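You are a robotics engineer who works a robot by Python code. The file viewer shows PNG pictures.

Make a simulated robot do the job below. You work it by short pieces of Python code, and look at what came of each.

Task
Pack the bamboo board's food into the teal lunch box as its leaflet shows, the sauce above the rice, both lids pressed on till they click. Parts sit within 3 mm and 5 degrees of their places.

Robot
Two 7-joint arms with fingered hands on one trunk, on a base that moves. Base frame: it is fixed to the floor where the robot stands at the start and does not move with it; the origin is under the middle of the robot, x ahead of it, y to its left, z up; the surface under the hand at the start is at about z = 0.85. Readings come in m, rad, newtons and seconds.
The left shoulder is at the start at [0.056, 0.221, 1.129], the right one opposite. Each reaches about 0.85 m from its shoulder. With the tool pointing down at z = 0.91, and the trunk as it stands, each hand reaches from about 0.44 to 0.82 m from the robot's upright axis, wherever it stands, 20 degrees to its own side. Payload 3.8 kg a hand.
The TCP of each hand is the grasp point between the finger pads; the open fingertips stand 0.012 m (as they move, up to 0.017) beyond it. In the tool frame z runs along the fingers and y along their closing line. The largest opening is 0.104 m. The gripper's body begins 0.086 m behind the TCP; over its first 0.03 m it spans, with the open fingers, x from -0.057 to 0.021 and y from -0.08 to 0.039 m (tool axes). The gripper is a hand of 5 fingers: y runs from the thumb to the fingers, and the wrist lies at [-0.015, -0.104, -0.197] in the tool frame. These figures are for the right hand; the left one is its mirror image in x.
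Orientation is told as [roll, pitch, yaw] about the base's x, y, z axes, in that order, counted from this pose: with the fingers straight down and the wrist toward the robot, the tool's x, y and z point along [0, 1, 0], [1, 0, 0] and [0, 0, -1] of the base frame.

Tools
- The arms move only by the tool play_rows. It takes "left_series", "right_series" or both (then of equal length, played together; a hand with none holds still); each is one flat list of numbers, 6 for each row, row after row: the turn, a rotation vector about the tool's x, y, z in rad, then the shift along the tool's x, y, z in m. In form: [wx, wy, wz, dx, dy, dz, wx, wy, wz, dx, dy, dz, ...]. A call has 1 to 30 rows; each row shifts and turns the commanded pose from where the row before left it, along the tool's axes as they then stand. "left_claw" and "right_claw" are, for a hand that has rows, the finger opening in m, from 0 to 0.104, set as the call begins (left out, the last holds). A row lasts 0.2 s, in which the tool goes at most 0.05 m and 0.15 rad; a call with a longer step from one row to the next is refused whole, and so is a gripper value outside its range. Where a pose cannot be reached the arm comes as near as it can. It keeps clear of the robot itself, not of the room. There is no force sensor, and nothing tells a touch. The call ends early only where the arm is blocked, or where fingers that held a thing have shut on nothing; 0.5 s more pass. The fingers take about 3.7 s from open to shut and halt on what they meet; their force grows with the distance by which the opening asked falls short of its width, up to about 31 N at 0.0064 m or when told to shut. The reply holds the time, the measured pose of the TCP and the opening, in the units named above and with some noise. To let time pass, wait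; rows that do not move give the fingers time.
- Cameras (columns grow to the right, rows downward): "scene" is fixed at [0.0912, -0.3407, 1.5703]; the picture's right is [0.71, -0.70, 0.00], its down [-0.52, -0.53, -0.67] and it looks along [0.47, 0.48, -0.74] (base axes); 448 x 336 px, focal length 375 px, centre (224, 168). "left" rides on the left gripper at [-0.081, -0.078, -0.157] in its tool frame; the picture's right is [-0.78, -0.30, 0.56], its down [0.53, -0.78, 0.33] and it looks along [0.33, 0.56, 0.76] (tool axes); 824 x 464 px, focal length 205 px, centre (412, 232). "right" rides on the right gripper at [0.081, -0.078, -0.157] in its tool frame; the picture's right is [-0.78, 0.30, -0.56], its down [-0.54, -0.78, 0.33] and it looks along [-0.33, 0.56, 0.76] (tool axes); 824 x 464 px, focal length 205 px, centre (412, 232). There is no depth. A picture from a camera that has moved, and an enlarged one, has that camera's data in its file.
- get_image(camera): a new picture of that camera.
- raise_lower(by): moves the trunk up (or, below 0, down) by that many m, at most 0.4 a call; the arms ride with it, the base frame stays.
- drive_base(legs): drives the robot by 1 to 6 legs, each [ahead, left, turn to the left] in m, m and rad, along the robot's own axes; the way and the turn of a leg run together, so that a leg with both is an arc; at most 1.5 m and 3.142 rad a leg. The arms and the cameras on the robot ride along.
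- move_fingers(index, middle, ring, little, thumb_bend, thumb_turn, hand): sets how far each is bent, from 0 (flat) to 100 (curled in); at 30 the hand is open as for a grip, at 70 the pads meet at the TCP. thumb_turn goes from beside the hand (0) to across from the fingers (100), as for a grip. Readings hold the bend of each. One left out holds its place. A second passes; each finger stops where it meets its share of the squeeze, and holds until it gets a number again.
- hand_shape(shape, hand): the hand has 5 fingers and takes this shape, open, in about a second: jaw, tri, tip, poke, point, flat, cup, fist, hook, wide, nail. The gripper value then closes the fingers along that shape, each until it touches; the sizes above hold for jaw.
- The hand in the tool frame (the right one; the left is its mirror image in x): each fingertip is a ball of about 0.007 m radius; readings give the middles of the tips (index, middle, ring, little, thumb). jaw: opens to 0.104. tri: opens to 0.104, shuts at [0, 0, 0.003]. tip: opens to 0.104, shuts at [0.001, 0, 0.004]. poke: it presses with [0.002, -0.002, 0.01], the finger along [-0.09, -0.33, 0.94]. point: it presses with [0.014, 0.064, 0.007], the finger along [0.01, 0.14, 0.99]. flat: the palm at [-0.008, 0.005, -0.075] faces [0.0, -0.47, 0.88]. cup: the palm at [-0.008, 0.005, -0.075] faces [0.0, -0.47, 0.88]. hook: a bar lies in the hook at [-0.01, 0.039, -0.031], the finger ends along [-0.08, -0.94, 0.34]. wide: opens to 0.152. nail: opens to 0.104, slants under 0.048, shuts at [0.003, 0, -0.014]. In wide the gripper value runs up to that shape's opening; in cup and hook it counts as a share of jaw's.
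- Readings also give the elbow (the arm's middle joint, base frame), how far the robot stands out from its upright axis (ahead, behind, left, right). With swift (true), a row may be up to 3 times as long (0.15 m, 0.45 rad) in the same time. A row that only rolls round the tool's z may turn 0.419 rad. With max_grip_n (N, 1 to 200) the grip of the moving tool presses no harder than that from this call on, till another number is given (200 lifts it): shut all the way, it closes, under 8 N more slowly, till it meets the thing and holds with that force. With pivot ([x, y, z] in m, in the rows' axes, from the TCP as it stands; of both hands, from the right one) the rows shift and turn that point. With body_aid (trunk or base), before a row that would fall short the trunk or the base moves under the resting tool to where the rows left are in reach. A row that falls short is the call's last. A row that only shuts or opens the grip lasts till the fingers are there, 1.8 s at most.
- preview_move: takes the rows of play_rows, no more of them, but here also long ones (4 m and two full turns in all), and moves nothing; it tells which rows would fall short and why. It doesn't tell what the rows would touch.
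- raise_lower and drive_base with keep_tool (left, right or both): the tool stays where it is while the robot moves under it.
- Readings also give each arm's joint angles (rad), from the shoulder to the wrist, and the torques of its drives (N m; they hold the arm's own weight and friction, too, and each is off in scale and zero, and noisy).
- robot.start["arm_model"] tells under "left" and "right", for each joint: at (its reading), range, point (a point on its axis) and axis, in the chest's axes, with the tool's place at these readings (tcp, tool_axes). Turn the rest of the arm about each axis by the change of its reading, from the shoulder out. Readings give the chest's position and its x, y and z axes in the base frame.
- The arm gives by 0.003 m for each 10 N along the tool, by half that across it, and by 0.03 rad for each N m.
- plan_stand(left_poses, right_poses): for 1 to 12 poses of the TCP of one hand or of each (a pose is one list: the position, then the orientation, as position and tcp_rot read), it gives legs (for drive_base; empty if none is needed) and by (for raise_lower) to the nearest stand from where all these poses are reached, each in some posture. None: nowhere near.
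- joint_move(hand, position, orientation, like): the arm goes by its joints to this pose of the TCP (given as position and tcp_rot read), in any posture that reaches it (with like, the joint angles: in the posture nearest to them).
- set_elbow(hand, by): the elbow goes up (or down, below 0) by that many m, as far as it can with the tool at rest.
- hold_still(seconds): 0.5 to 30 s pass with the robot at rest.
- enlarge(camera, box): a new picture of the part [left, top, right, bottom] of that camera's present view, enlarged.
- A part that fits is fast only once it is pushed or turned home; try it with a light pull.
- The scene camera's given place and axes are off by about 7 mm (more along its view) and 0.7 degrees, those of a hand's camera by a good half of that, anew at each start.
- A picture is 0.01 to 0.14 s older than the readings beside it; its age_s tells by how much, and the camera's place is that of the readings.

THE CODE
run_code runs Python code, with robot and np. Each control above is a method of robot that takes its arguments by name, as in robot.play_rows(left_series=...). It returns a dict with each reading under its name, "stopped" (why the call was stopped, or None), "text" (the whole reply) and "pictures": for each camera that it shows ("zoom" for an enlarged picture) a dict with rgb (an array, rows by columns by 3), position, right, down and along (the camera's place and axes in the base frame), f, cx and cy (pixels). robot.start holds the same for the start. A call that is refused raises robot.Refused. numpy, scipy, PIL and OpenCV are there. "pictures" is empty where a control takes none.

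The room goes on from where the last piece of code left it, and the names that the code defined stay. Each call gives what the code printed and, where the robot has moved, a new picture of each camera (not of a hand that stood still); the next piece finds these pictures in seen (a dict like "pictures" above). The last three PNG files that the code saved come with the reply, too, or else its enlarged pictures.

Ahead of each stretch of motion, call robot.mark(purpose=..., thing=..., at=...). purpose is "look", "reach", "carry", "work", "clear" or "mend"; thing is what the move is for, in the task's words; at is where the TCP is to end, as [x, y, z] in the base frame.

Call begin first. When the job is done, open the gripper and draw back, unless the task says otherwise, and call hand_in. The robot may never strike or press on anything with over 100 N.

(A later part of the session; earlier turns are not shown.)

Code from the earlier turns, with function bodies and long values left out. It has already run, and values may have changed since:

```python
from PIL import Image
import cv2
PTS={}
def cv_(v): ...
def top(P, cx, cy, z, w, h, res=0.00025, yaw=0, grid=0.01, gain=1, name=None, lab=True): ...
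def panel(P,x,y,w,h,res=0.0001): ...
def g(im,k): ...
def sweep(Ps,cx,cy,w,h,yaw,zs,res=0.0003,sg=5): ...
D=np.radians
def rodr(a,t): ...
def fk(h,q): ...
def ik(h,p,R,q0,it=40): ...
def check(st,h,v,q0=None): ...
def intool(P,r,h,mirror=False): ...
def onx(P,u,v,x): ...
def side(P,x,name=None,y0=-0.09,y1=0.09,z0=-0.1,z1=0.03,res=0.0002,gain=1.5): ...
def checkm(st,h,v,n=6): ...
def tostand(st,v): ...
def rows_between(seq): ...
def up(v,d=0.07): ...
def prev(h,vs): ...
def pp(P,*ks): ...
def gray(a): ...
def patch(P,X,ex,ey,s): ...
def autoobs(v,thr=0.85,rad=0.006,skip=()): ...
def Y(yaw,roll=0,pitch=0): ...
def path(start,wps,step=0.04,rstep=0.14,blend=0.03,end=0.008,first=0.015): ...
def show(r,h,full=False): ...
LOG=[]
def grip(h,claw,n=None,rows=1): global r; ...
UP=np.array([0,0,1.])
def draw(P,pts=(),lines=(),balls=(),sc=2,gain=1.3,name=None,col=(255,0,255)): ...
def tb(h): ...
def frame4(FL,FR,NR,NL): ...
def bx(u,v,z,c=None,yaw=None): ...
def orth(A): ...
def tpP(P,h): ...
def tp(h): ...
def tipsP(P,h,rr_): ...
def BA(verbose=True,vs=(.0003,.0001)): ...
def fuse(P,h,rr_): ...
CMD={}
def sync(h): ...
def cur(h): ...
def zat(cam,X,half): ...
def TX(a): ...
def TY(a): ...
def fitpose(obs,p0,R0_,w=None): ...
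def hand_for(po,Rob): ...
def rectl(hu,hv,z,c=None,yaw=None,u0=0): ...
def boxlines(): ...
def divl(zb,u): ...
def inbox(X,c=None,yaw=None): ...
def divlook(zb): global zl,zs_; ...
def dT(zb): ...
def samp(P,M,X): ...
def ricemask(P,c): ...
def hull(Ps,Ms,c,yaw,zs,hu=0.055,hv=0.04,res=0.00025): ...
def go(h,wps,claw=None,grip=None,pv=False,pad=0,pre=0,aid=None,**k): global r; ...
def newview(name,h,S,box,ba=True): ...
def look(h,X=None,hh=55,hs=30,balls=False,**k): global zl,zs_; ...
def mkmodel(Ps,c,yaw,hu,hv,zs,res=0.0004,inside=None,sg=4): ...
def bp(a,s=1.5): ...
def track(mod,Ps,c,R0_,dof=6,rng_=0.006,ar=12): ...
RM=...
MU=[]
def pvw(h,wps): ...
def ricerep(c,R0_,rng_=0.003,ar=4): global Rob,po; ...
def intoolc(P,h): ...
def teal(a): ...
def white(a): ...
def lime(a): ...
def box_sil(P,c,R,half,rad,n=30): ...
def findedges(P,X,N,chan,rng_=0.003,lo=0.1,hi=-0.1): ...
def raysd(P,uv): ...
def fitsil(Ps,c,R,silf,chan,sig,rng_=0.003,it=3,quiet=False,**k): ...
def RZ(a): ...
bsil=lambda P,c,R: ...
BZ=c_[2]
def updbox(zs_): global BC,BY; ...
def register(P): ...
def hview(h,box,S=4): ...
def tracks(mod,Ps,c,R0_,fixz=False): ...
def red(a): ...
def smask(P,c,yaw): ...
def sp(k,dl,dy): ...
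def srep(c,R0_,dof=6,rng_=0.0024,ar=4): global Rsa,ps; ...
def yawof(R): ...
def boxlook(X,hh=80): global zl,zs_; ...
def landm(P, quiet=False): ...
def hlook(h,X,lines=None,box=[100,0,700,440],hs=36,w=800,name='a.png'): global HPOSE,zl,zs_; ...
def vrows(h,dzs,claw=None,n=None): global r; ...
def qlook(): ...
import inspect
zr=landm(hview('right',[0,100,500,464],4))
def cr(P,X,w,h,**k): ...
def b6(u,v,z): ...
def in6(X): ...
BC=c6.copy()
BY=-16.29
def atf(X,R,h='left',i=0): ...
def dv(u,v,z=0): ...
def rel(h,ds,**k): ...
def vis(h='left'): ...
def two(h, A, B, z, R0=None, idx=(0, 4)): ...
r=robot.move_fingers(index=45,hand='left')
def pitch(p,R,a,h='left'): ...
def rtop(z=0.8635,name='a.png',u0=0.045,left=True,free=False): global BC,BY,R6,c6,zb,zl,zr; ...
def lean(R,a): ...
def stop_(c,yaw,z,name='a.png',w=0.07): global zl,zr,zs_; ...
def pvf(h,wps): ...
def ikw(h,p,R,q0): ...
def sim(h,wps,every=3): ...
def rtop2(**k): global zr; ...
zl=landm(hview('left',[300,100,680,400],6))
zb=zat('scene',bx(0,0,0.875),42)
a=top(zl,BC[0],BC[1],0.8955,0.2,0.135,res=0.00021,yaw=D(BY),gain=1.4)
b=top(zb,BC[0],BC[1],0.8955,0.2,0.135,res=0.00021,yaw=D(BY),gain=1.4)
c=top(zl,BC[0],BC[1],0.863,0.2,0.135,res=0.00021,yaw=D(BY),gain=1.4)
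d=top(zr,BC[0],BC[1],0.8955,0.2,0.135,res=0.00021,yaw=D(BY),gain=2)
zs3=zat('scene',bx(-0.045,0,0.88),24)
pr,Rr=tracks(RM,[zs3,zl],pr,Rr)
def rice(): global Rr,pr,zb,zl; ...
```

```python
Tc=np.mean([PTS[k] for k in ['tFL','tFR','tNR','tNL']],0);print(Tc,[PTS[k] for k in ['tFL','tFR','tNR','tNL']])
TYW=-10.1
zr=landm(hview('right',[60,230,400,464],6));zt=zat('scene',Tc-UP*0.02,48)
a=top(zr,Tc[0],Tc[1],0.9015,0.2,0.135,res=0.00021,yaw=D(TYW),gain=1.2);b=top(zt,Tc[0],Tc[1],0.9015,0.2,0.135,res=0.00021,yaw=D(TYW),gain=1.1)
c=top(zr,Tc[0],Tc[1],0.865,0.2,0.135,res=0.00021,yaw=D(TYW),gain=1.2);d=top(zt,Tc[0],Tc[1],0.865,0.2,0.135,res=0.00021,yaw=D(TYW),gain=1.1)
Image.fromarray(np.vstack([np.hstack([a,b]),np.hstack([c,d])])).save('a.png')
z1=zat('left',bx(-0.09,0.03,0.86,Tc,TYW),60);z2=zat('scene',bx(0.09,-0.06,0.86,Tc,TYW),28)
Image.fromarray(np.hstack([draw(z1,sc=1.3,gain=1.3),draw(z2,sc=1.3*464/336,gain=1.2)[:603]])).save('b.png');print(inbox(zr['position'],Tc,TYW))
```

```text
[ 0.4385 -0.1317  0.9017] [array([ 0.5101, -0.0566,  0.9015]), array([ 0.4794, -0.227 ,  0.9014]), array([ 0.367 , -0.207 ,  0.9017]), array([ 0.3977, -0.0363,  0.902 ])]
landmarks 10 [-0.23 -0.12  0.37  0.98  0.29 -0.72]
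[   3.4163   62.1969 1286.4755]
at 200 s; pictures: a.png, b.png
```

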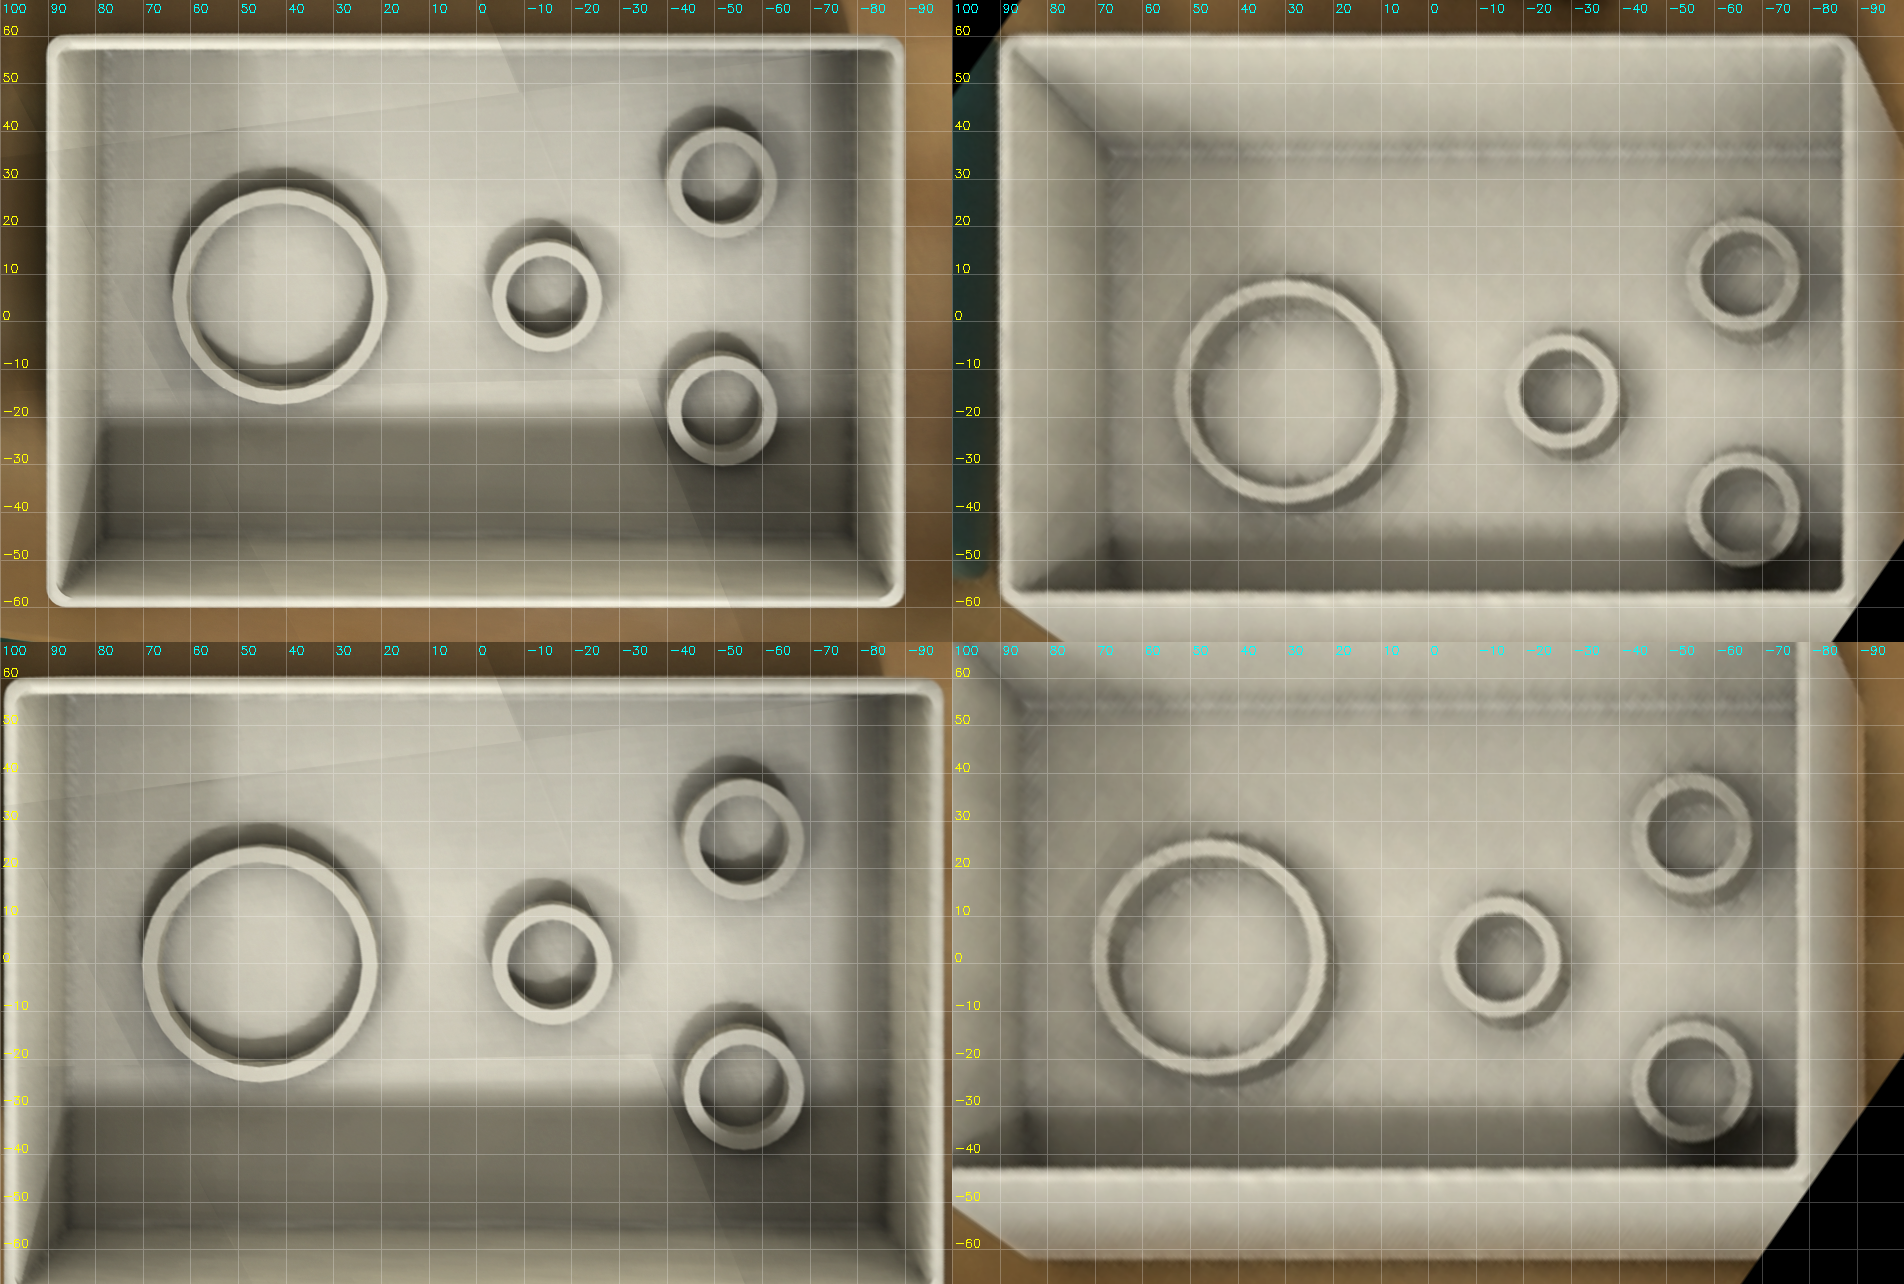

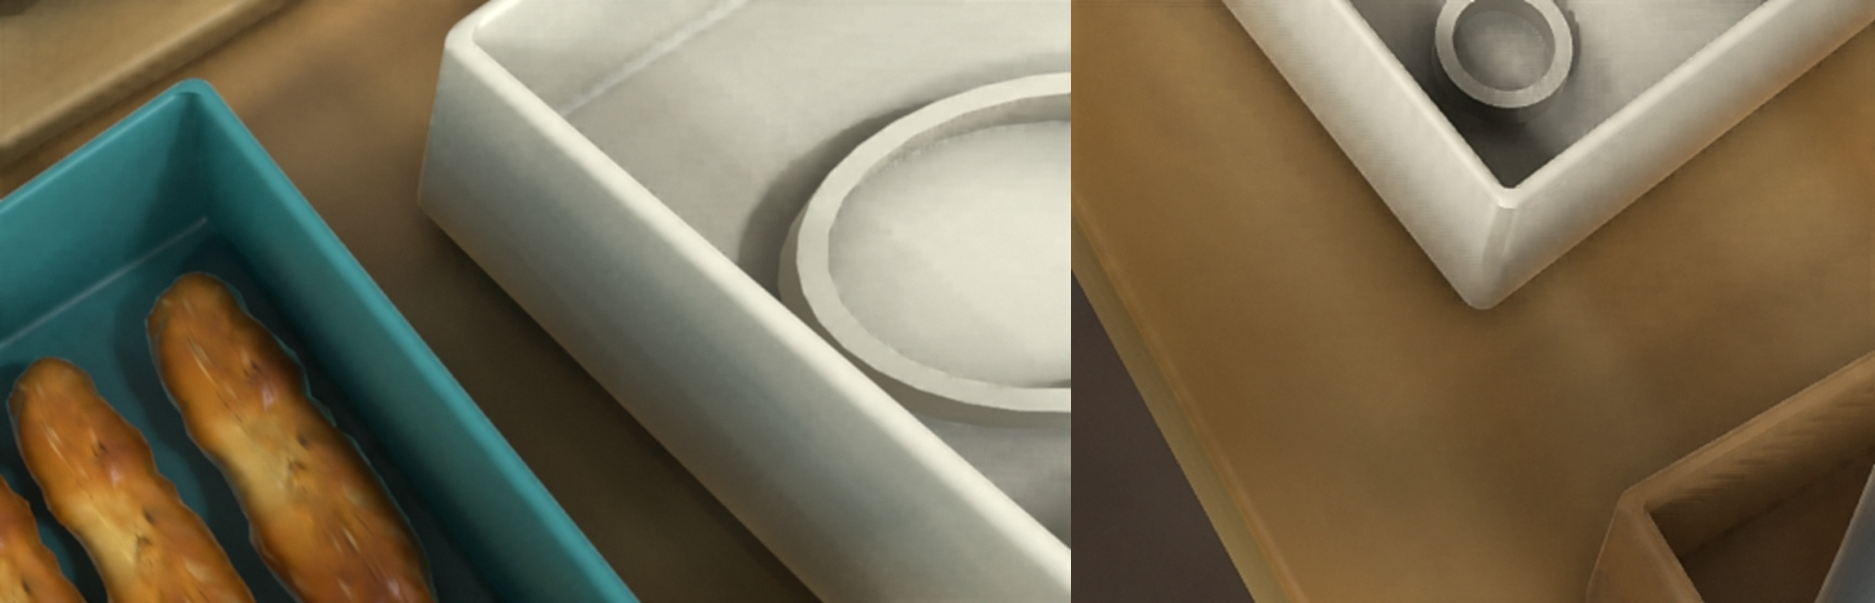

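```python
def go2(wl,wr,cl=None,cr_=None,kl={},kr={},prel=0,prer=0,n=None):
    global r
    sl=path(CMD['left'],wl,**kl);sr=path(CMD['right'],wr,**kr)
    a=[0.]*6*prel+rows_between(sl);b=[0.]*6*prer+rows_between(sr);N=max(len(a),len(b));a+=[0.]*(N-len(a));b+=[0.]*(N-len(b))
    A=dict(left_series=a,right_series=b);t=robot.preview_move(**A)['text']
    if 'every row is in reach' not in t: print(t);raise RuntimeError('reach')
    if cl is not None:A['left_claw']=cl
    if cr_ is not None:A['right_claw']=cr_
    if n:A['max_grip_n']=n
    r=robot.play_rows(**A);LOG.append({k:v for k,v in r.items() if k!='pictures'})
    for h,s in (('left',sl),('right',sr)):
        show(r,h);CMD[h]=s[-1]
        if r['stopped']: sync(h)
        print('  err',((cur(h)[0]-s[-1][0])*1000).round(1))
print(CMD['right'][0],cur('right')[0])
pl,Rl=CMD['left'];pL=np.array([0.66,0.19,0.99]);RL=Y(-20)
RT=Y(TYW);pT=bx(-0.006,0,0.892,Tc,TYW)
pvf('right',[(pT+UP*0.04,RT),(pT,RT),(pT+UP*0.07,RT),(bx(-0.006,0,0.962),Y(BY)),(bx(-0.006,0,0.93),Y(BY))])
sim('right',[(pT+UP*0.04,RT),(pT,RT),(pT+UP*0.07,RT),(bx(-0.006,0,0.962),Y(BY)),(bx(-0.006,0,0.93),Y(BY))],4)
```

```text
[ 0.543  -0.2547  1.1269] [ 0.5428 -0.2544  1.1252]
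right hand would fall short: row 4, 5 (row 4: the arm would meet the other arm; short by 0.009 m and 0.0 rad; the last pose is in reach with the trunk moved by 0.1 m; with body_aid the robot looks for a place from which the rows are in reach)
right fingertips at the last pose, as now bent (base frame): [[0.563, 0.064, 0.927], [0.56, 0.047, 0.926], [0.556, 0.03, 0.93], [0.551, 0.016, 0.949], [0.448, 0.085, 0.928]]
0 [ 0.543 -0.255  1.127] [ 1.95  0.89 -1.29  1.7  -1.84  1.56 -2.36] 0.0 0.45 [ 0.167 -0.343  1.183]
4 [ 0.496 -0.196  1.038] [ 1.87  1.05 -1.4   2.09 -1.89  1.41 -2.18] 0.0 0.42 [ 0.126 -0.359  1.159]
8 [ 0.44  -0.126  0.911] [ 1.66  1.11 -1.58  2.41 -2.24  1.27 -1.95] 0.0 0.1 [ 0.11  -0.363  1.118]
12 [ 0.471 -0.032  0.962] [ 1.78  0.71 -1.51  2.3  -2.12  1.51 -1.73] 0.0 0.22 [ 0.22  -0.321  1.142]
16 [0.505 0.071 0.95 ] [ 1.9   0.29 -1.65  2.05 -2.09  1.5  -1.49] 0.0 0.46 [ 0.303 -0.233  1.176]
18 [0.505 0.071 0.93 ] [ 1.87  0.28 -1.69  2.05 -2.13  1.48 -1.47] 0.0 0.46 [ 0.305 -0.232  1.167]
at 200 s; pictures: scene
```

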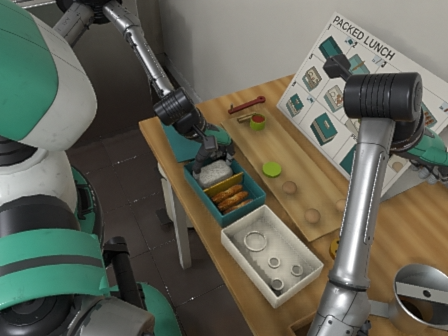

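```python
pT=bx(0.006,0,0.892,Tc,TYW)
W=[(pl+UP*0.05,Rl),(pT+UP*0.05,RT),(pT,RT),(pT+UP*0.07,RT),(bx(0.006,0,0.962),Y(BY)),(bx(0.006,0,0.93),Y(BY))]
pvf('left',W);sim('left',W,4)
for m in MU:
  for yw in (-14,-58,-100,-148):
    print(m,yw,end=' ');pvw('left',[(pl+UP*0.1,Rl),(np.r_[m[:2],0.98],Y(yw)),(np.r_[m[:2],0.882],Y(yw))])
```

```text
every row is in reach
left fingertips at the last pose, as now bent (base frame): [[0.549, 0.048, 0.926], [0.501, 0.069, 0.977], [0.502, 0.085, 0.985], [0.503, 0.096, 0.992], [0.456, 0.07, 0.927]]
0 [0.51  0.107 0.897] [ 2.16  0.84 -2.07  2.37  1.14 -1.34  1.81] 0.0 0.14 [0.49  0.444 1.206]
4 [0.489 0.036 0.946] [ 2.21  0.57 -1.92  2.24  1.31 -1.42  1.9 ] 0.0 0.27 [0.498 0.369 1.241]
8 [ 0.444 -0.116  0.942] [ 2.09  0.02 -1.8   1.79  1.29 -1.53  2.  ] 0.0 0.42 [0.476 0.208 1.225]
12 [ 0.456 -0.082  0.962] [ 2.16  0.14 -1.81  1.92  1.31 -1.51  1.99] 0.0 0.5 [0.482 0.244 1.246]
16 [0.498 0.046 0.962] [ 2.24  0.63 -1.92  2.32  1.22 -1.43  1.87] 0.0 0.2 [0.494 0.389 1.244]
19 [0.503 0.059 0.93 ] [ 2.2   0.67 -1.99  2.35  1.11 -1.4   1.9 ] 0.0 0.16 [0.498 0.397 1.23 ]
[ 0.607  -0.0531  0.8783] -14 every row is in reach
[ 0.607  -0.0531  0.8783] -58 every row is in reach
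[ 0.607  -0.0531  0.8783] -100 every row is in reach
[ 0.607  -0.0531  0.8783] -148 every row is in reach
[ 0.579  -0.1394  0.8784] -14 every row is in reach
[ 0.579  -0.1394  0.8784] -58 every row is in reach
[ 0.579  -0.1394  0.8784] -100 every row is in reach
[ 0.579  -0.1394  0.8784] -148 every row is in reach
[ 0.6515 -0.1739  0.8782] -14 every row is in reach
[ 0.6515 -0.1739  0.8782] -58 every row is in reach
[ 0.6515 -0.1739  0.8782] -100 every row is in reach
[ 0.6515 -0.1739  0.8782] -148 left hand would fall short: row 2, 3 (row 2: the arm is stretched; short by 0.049 m and 0.367 rad; no clear posture reaches the last pose from here; it does with the base 0.1 m ahead and 0.0 to the left and the trunk moved by -0.15; with body_aid the robot looks for a place from which the rows are in reach)
at 200 s; pictures: scene
```

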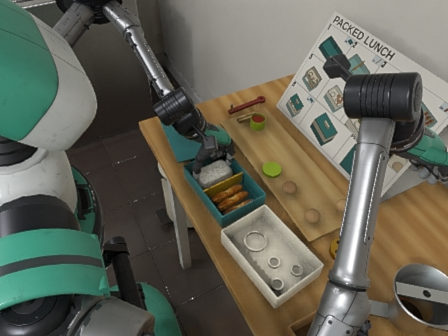

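```python
pm=bx(-0.02,-0.003,0.95)
robot.mark(purpose='clear',thing='rice',at=pm.tolist())
go('left',[(pl+dv(0,1.5,25),Rl),(pm,RT)],first=0.008,end=0.015,blend=0.015)
robot.mark(purpose='reach',thing='tray',at=pT.tolist())
r=robot.hand_shape(shape='wide',hand='left');show(r,'left')
rice()
```

```text
t 201.1 stop stopped in row 4 (left hand): the held thing left the tool; the commanded pose is now the measured one left [0.5103 0.1013 0.9297] [-0.17  6.02 -9.68] w 0.0808 bend [39.0, 93.0, 95.0, 96.0, 39.0, 98.0]
  q [2.257, 0.824, -2.044, 2.382, 1.213, -1.363, 1.806] tq [10.81, -1.7, 8.14, -0.73, -0.58, -0.39, -0.05] chest [0.1083, 0.1449, 1.1358]
  tips [[0.0008, 0.0471, 0.0033], [0.0086, -0.004, -0.0471], [0.0254, -0.0078, -0.0543], [0.0354, -0.0085, -0.0623], [-0.0001, -0.0479, 0.0029]]
  rows 5 err mm [  3.9  16.2 -20.4] [0.94 5.91 0.4 ]
t 202.0 stop None left [0.5105 0.1012 0.9293] [-0.11  5.96 -9.85] w 0.1484 bend [15.0, 19.0, 16.0, 13.0, 0.0, 100.0]
  q [2.255, 0.824, -2.044, 2.381, 1.213, -1.363, 1.806] tq [11.16, -0.57, 7.85, -0.36, -0.82, -0.42, 0.03] chest [0.1086, 0.1451, 1.1358]
  tips [[-0.006, 0.0812, -0.0136], [0.0107, 0.0781, -0.0105], [0.0268, 0.0785, -0.0139], [0.046, 0.0693, -0.0287], [-0.0011, -0.0824, -0.0127]]
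track [-0.04  0.2   0.    0.    0.   -0.16] [0.63 0.64]
scale [1.0016 0.9969] [0.63 0.64] inbox [-47.3  -1.2 870. ] [  0.2  -1.1 -89.9]
vision-cmd [0.  0.  0.2] [array([-35.7,  79.6, 934.3]), array([-52.1,  75.2, 931.5]), array([-30.3, -83.2, 950.5])]
at 202 s; pictures: scene, left, a.png
```

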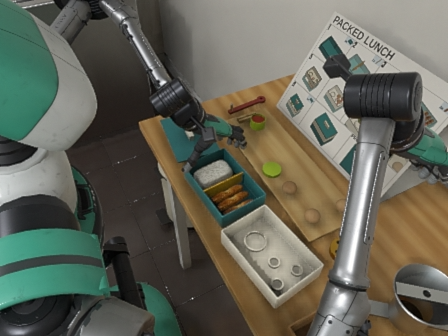

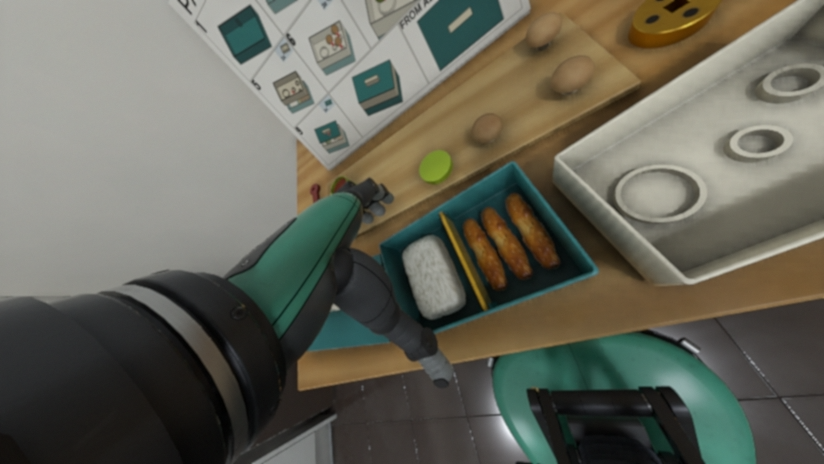

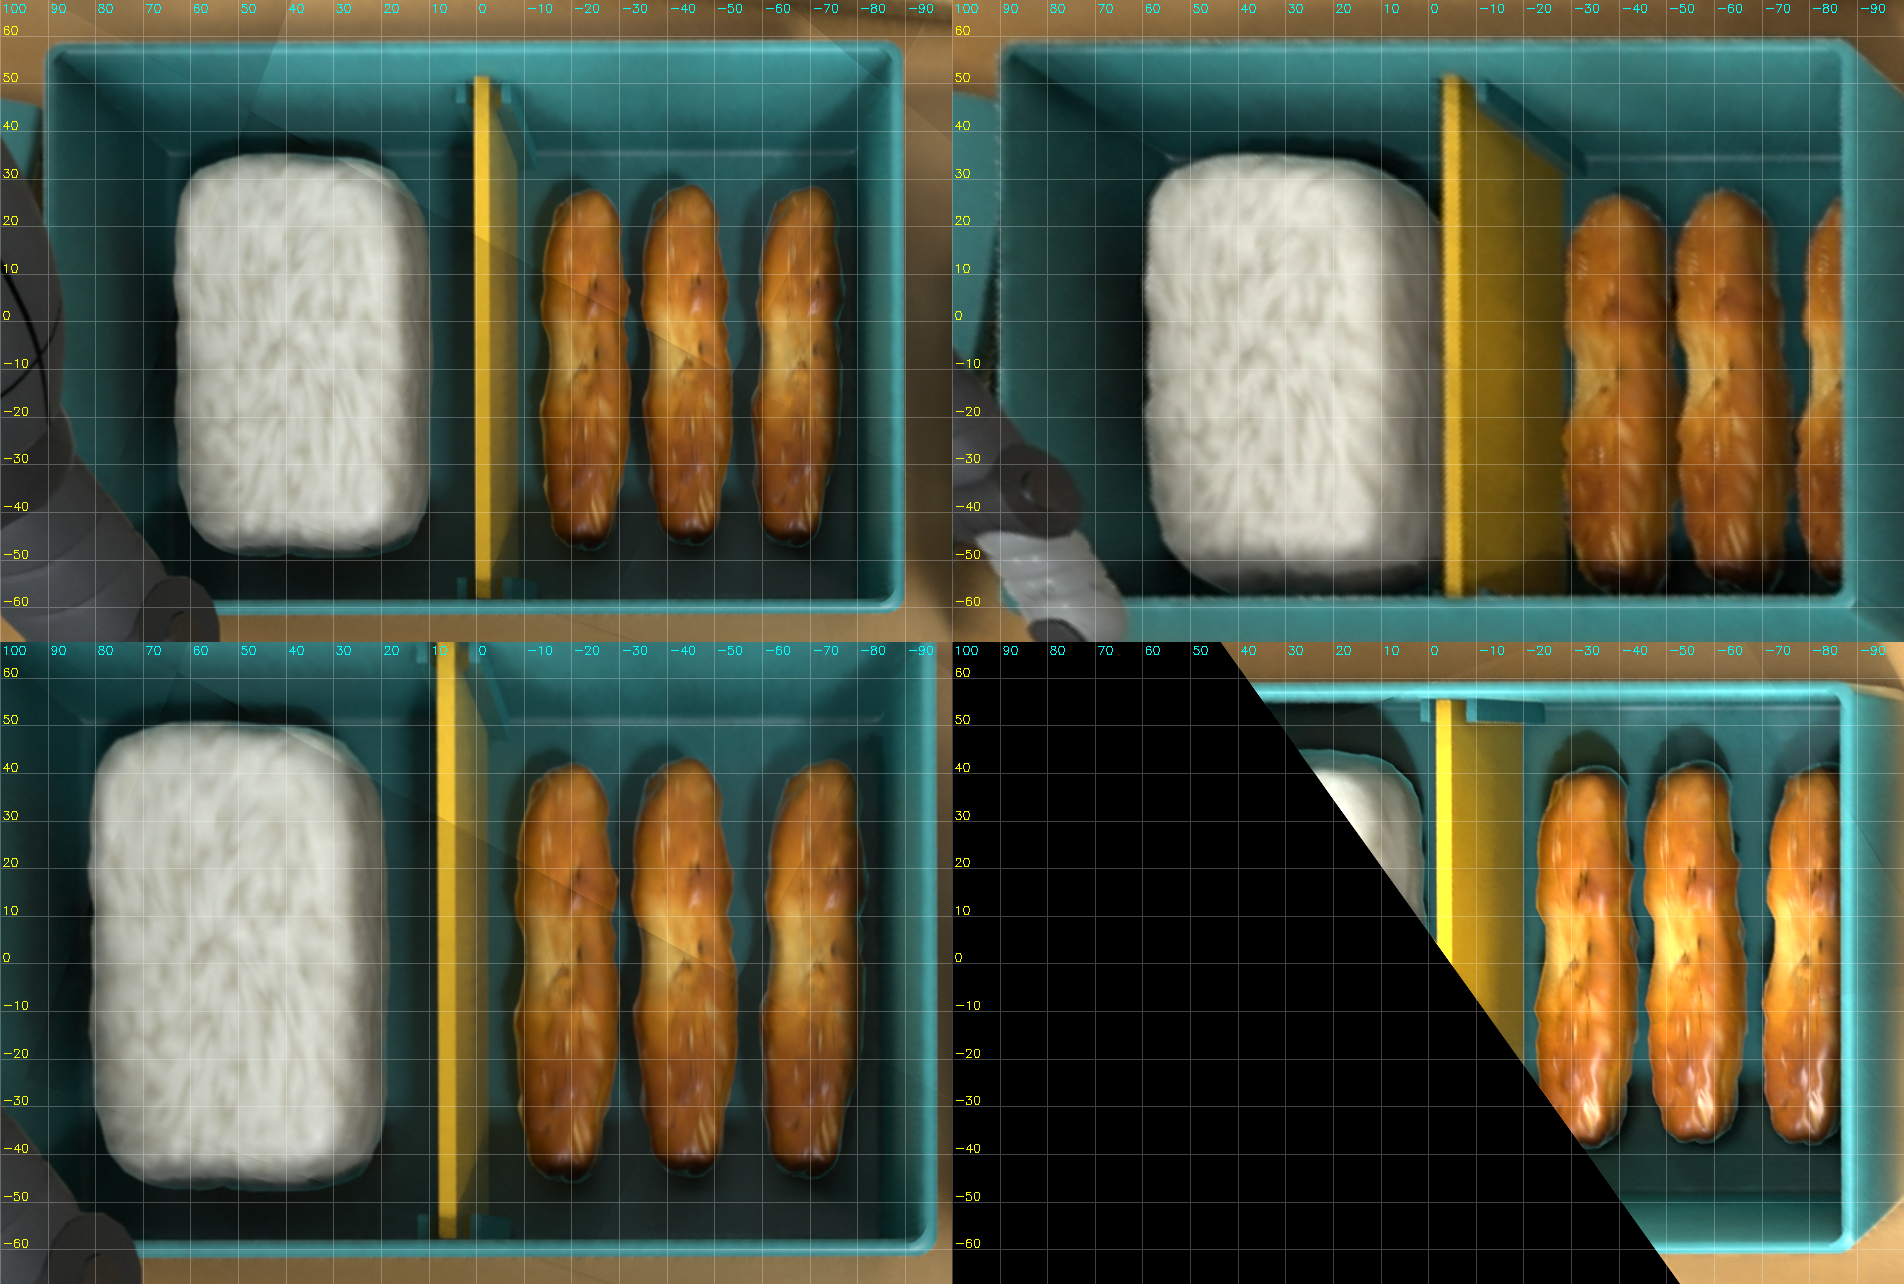

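```python
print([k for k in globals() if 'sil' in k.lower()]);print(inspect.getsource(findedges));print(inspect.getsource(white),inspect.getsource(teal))
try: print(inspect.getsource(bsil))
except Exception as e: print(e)
def edge1(im,axis,lo,hi,a0,a1,res,W,H,f):
    # strongest edge in rectified image; axis 0: u-edges, 1: v-edges
    G=cv2.GaussianBlur(f(im.astype(np.float32)),(0,0),1.0)
    ux=lambda u:int(round((u+W/2)/res));vy=lambda v:int(round((H/2-v)/res))
    if axis==0: pr_=G[vy(a1):vy(a0),ux(lo):ux(hi)].mean(0);x0=ux(lo)*res-W/2;sg=1
    else: pr_=G[vy(hi):vy(lo),ux(a0):ux(a1)].mean(1);x0=H/2-vy(hi)*res;sg=-1
    d=np.abs(np.diff(pr_));i=np.clip(d.argmax(),1,len(d)-2);o=0.5*(d[i-1]-d[i+1])/(d[i-1]-2*d[i]+d[i+1]);return x0+sg*(i+1+o)*res
im=top(zl,BC[0],BC[1],0.8955,0.2,0.14,res=0.0001,yaw=D(BY),grid=0);Rch=lambda a:a[...,0]
E=lambda *a:round(edge1(im,*a,0.1,200,140,Rch),2)
print('rim',E(0,-93,-88,50,55),E(0,87,93,-30,30),E(1,56,62,-80,-60),E(1,56,62,50,70),E(1,-64,-59.5,-40,-20),E(1,-64,-59.5,50,70))
print('rice L',[E(0,-68,-58,v,v+6) for v in (-30,-20,-10,0,10)],'R',[E(0,-13,-6,v,v+6) for v in (-30,-20,-10,0,10)],'F',[E(1,31,39,u,u+6) for u in (-48,-40,-32)],'N',[E(1,-52,-45,u,u+6) for u in (-48,-40,-32)],inbox(zl['position']))
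for rad in (0.008,0.011,0.013):
  for hw in (0.0265,0.0275):
    c_,R_=fitsil([zl],bx(-0.046,-0.0013,0.8693),RZ(BY),lambda P,c,R:box_sil(P,c,R,[0.046,hw,0.0143],rad),lambda a:a[...,0].astype(np.float32) if False else white(a),[.01,.01,1e-6,1e-6,1e-6,.1]);print(rad,hw,inbox(c_).round(1))
```

```text
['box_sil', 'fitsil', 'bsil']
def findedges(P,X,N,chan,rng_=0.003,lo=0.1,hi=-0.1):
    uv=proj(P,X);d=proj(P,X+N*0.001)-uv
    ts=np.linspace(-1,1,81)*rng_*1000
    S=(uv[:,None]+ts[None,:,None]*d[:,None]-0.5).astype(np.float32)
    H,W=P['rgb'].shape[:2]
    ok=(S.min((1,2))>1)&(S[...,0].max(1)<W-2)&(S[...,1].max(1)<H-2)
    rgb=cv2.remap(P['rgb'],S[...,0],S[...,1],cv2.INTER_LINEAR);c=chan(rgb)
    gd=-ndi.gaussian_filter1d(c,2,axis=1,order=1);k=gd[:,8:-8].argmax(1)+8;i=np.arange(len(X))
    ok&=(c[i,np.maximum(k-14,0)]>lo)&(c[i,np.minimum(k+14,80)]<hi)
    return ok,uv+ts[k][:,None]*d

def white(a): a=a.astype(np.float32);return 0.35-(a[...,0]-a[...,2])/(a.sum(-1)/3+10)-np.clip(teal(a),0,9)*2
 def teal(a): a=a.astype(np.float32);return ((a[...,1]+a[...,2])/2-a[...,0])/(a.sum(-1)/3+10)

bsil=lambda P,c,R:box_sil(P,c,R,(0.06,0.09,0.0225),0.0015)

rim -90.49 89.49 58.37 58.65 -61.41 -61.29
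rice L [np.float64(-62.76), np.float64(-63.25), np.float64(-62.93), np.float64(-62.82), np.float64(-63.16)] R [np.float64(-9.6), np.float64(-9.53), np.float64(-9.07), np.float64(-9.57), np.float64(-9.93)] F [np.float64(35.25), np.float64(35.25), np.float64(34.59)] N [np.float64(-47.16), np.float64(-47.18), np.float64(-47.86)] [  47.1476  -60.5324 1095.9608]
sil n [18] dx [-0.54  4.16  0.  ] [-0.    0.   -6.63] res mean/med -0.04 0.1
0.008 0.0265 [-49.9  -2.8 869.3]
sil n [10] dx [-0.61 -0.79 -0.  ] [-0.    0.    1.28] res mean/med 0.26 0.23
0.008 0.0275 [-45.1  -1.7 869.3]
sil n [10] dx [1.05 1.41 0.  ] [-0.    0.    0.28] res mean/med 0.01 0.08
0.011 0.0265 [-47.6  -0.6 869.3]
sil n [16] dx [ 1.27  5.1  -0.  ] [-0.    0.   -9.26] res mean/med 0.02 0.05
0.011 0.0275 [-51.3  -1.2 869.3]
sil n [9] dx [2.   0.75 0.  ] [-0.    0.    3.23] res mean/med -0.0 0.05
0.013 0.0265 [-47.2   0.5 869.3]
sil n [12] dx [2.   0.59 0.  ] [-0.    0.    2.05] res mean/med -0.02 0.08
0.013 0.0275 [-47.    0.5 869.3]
at 202 s; pictures: none, as the robot has not moved
```

```python
BC=bx(-0.0006,-0.0014,BZ);BY+=0.07;print(BC,BY)
pT=bx(0.005,0.0005,0.888,Tc,TYW)
go('left',[(bx(0.03,-0.01,0.94),RT),(pT+UP*0.04,RT),(pT+UP*0.018,RT)],claw=0.132,first=0.02,end=0.006)
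def ttop(c,yaw,z,name='a.png',gl=1.2):
    global zl,zr,zt
    zl=landm(hview('left',[200,60,760,464],4),True);zr=landm(hview('right',[0,150,450,464],5),True);zt=zat('scene',np.r_[c[:2],z-0.02],50)
    I=[top(P,c[0],c[1],z,0.21,0.17,res=0.00022,yaw=D(yaw),gain=g_) for P,g_ in ((zl,gl),(zt,1.1),(zr,1.3))]
    d=cv2.resize(draw(zt,sc=2,gain=1.1),(I[0].shape[1],I[0].shape[0]))
    Image.fromarray(np.vstack([np.hstack(I[:2]),np.hstack([I[2],d])])).save(name)
ttop(Tc,TYW,0.9015)
```

```text
[0.5028 0.0658 0.8741] -13.3298940366182
t 204.7 stop None left [ 0.4387 -0.1383  0.9076] [  0.06  -0.23 -10.14] w 0.1319 bend [22.0, 22.0, 20.0, 11.0, 0.0, 100.0]
  q [1.927, -0.058, -1.789, 1.705, 1.138, -1.583, 2.005] tq [12.99, 1.37, 8.75, -0.21, -0.73, -0.54, -0.02] chest [0.1087, 0.145, 1.1361]
  tips [[-0.0061, 0.0727, -0.0058], [0.0109, 0.0728, -0.0044], [0.0275, 0.0741, -0.009], [0.043, 0.0693, -0.0305], [0.0001, -0.0747, -0.0079]]
  rows 11 err mm [ 0.9 -1.4  1.4] [ 0.06 -0.22 -0.02]
at 205 s; pictures: scene, left, a.png
```

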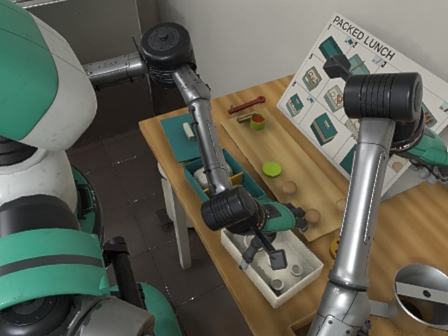

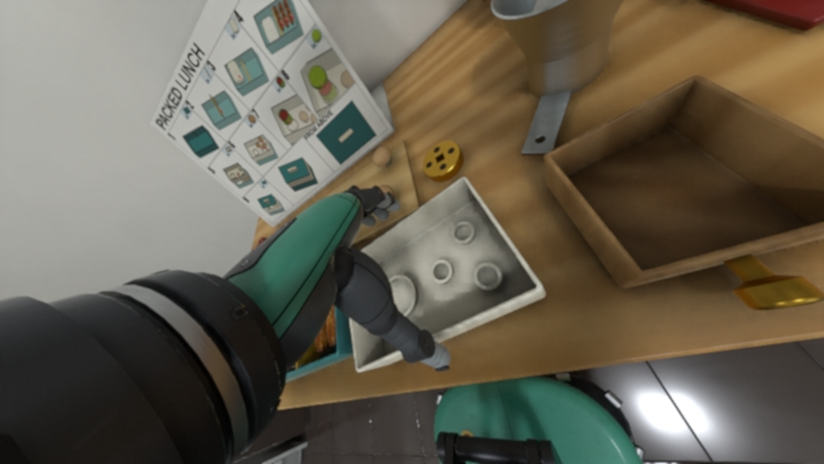

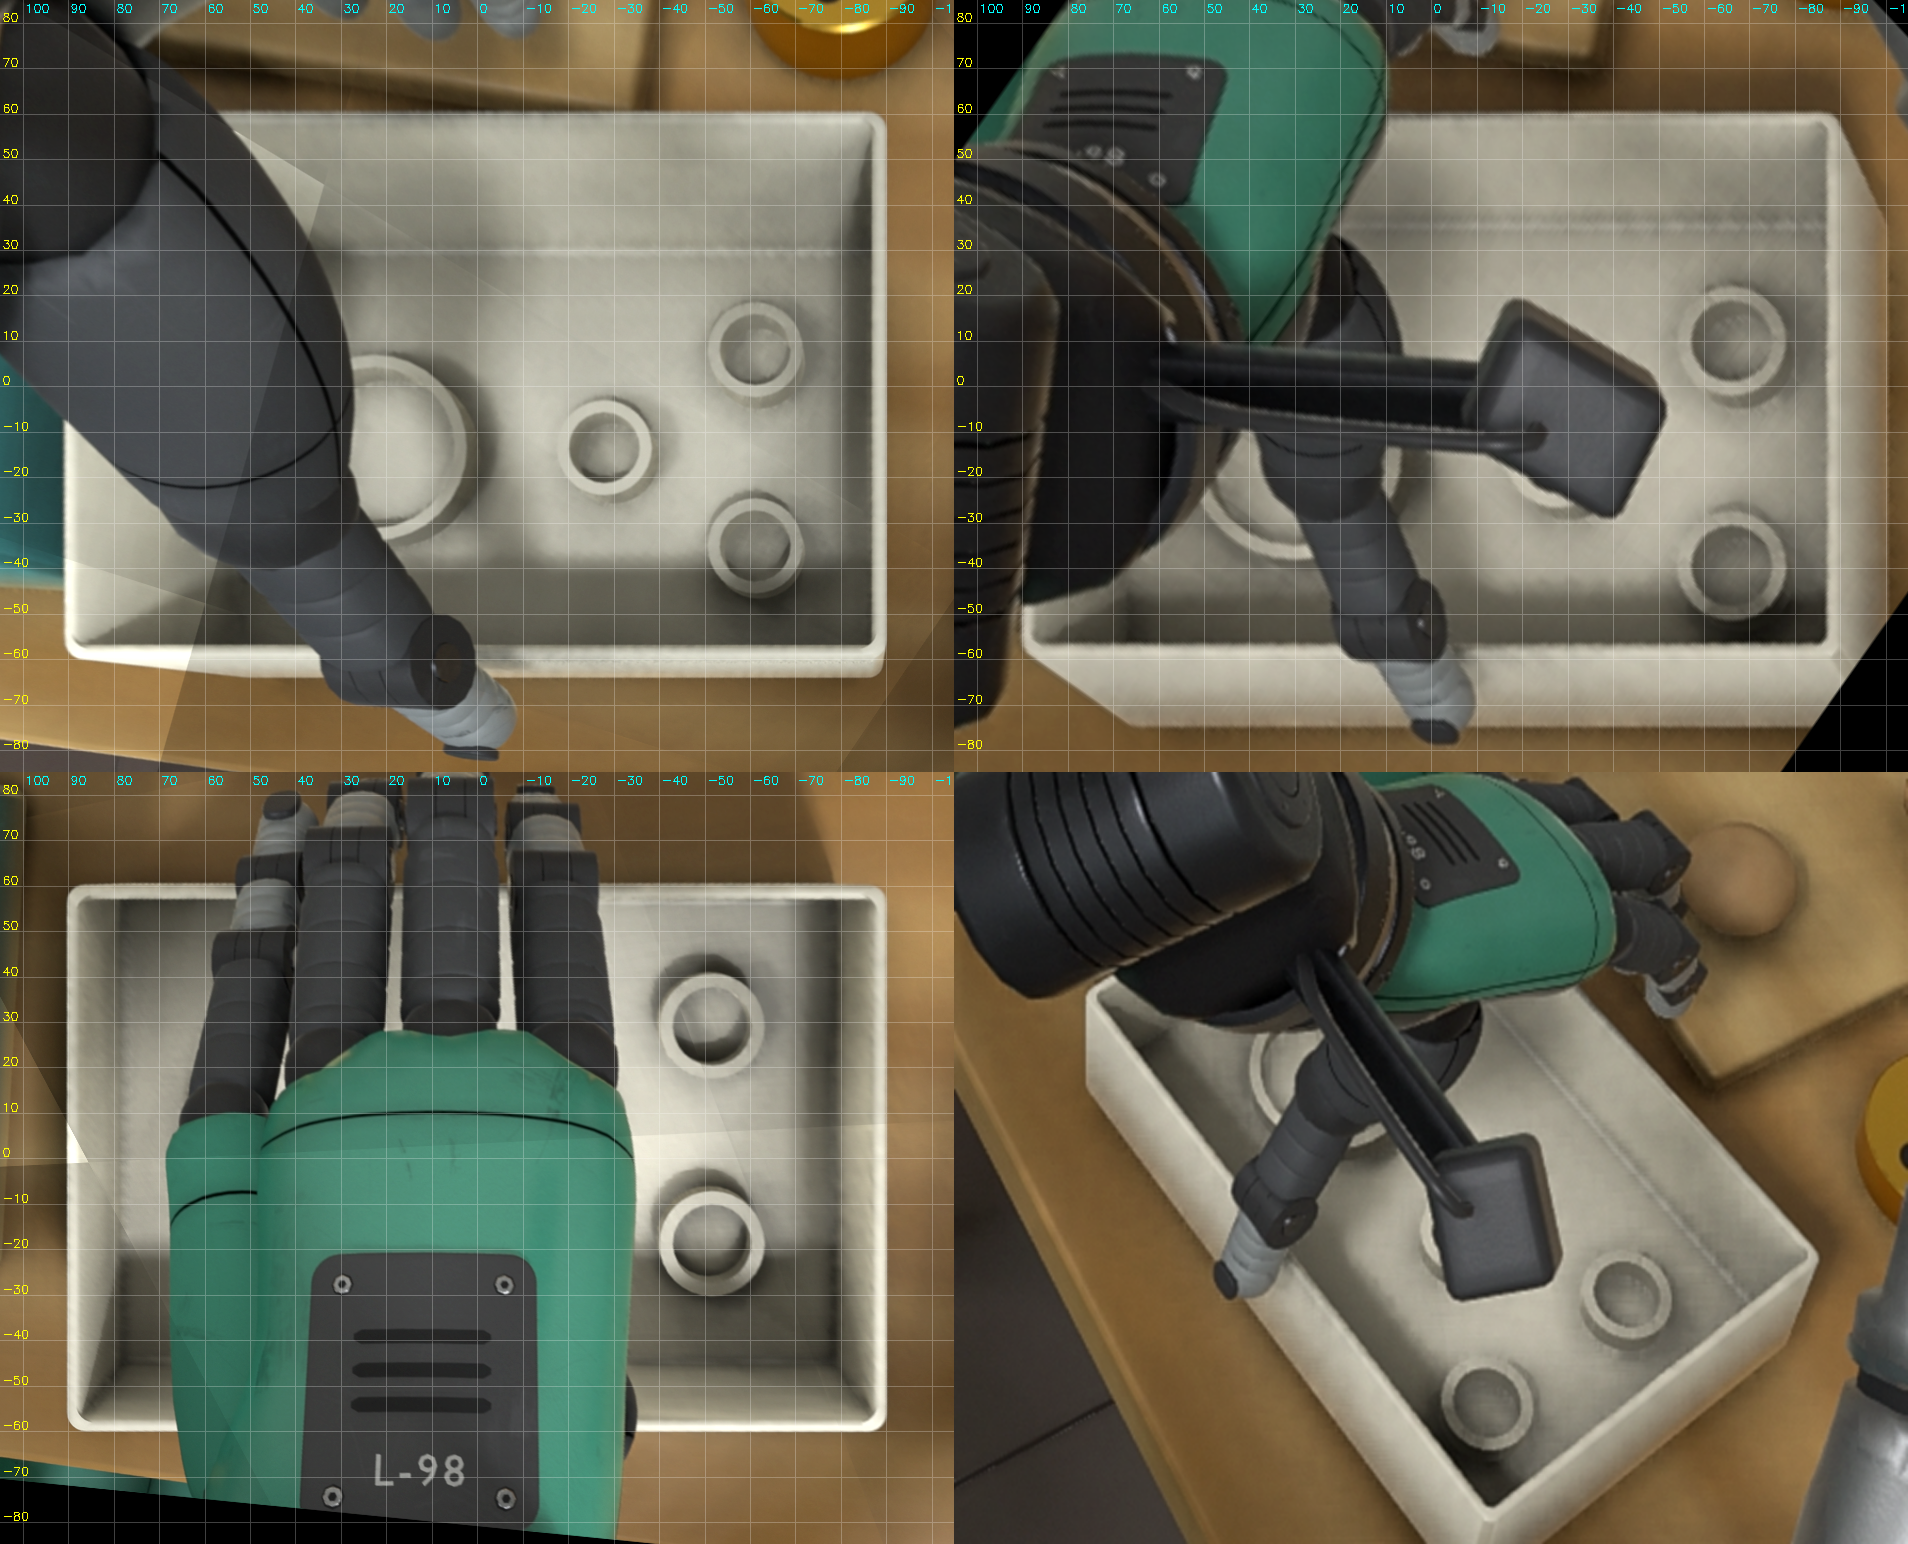

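```python
p,R=CMD['left']
go('left',[(p+[0,0.0015,-0.0165],R)],step=0.008,first=0.008,end=0.004)
grip('left',0.105,10)
ttop(Tc,TYW,0.9015)
```

```text
t 205.8 stop None left [ 0.4388 -0.1352  0.8888] [  0.06  -0.23 -10.14] w 0.1319 bend [22.0, 22.0, 20.0, 11.0, 0.0, 100.0]
  q [1.817, -0.042, -1.759, 1.707, 1.033, -1.628, 1.991] tq [13.62, 1.02, 8.85, 0.75, -0.63, -0.59, 0.11] chest [0.1091, 0.1459, 1.1374]
  tips [[-0.0061, 0.0727, -0.0058], [0.0109, 0.0728, -0.0044], [0.0275, 0.0741, -0.009], [0.043, 0.0693, -0.0305], [0.0001, -0.0747, -0.0079]]
  rows 3 err mm [ 0.9 -0.1 -0.6] [ 0.05 -0.25 -0.01]
t 207.0 stop None left [ 0.439  -0.1344  0.8903] [  0.06  -0.29 -10.26] w 0.1213 bend [26.0, 25.0, 27.0, 27.0, 0.0, 98.0]
  q [1.819, -0.042, -1.759, 1.709, 1.033, -1.63, 1.991] tq [11.96, 0.98, 8.27, 0.53, -0.35, -0.41, 0.0] chest [0.1092, 0.1458, 1.1373]
  tips [[-0.0063, 0.0659, -0.0003], [0.0113, 0.0677, -0.0024], [0.0274, 0.0643, -0.002], [0.0432, 0.06, -0.0206], [0.0008, -0.0687, -0.0037]]
at 207 s; pictures: scene, left, a.png
```

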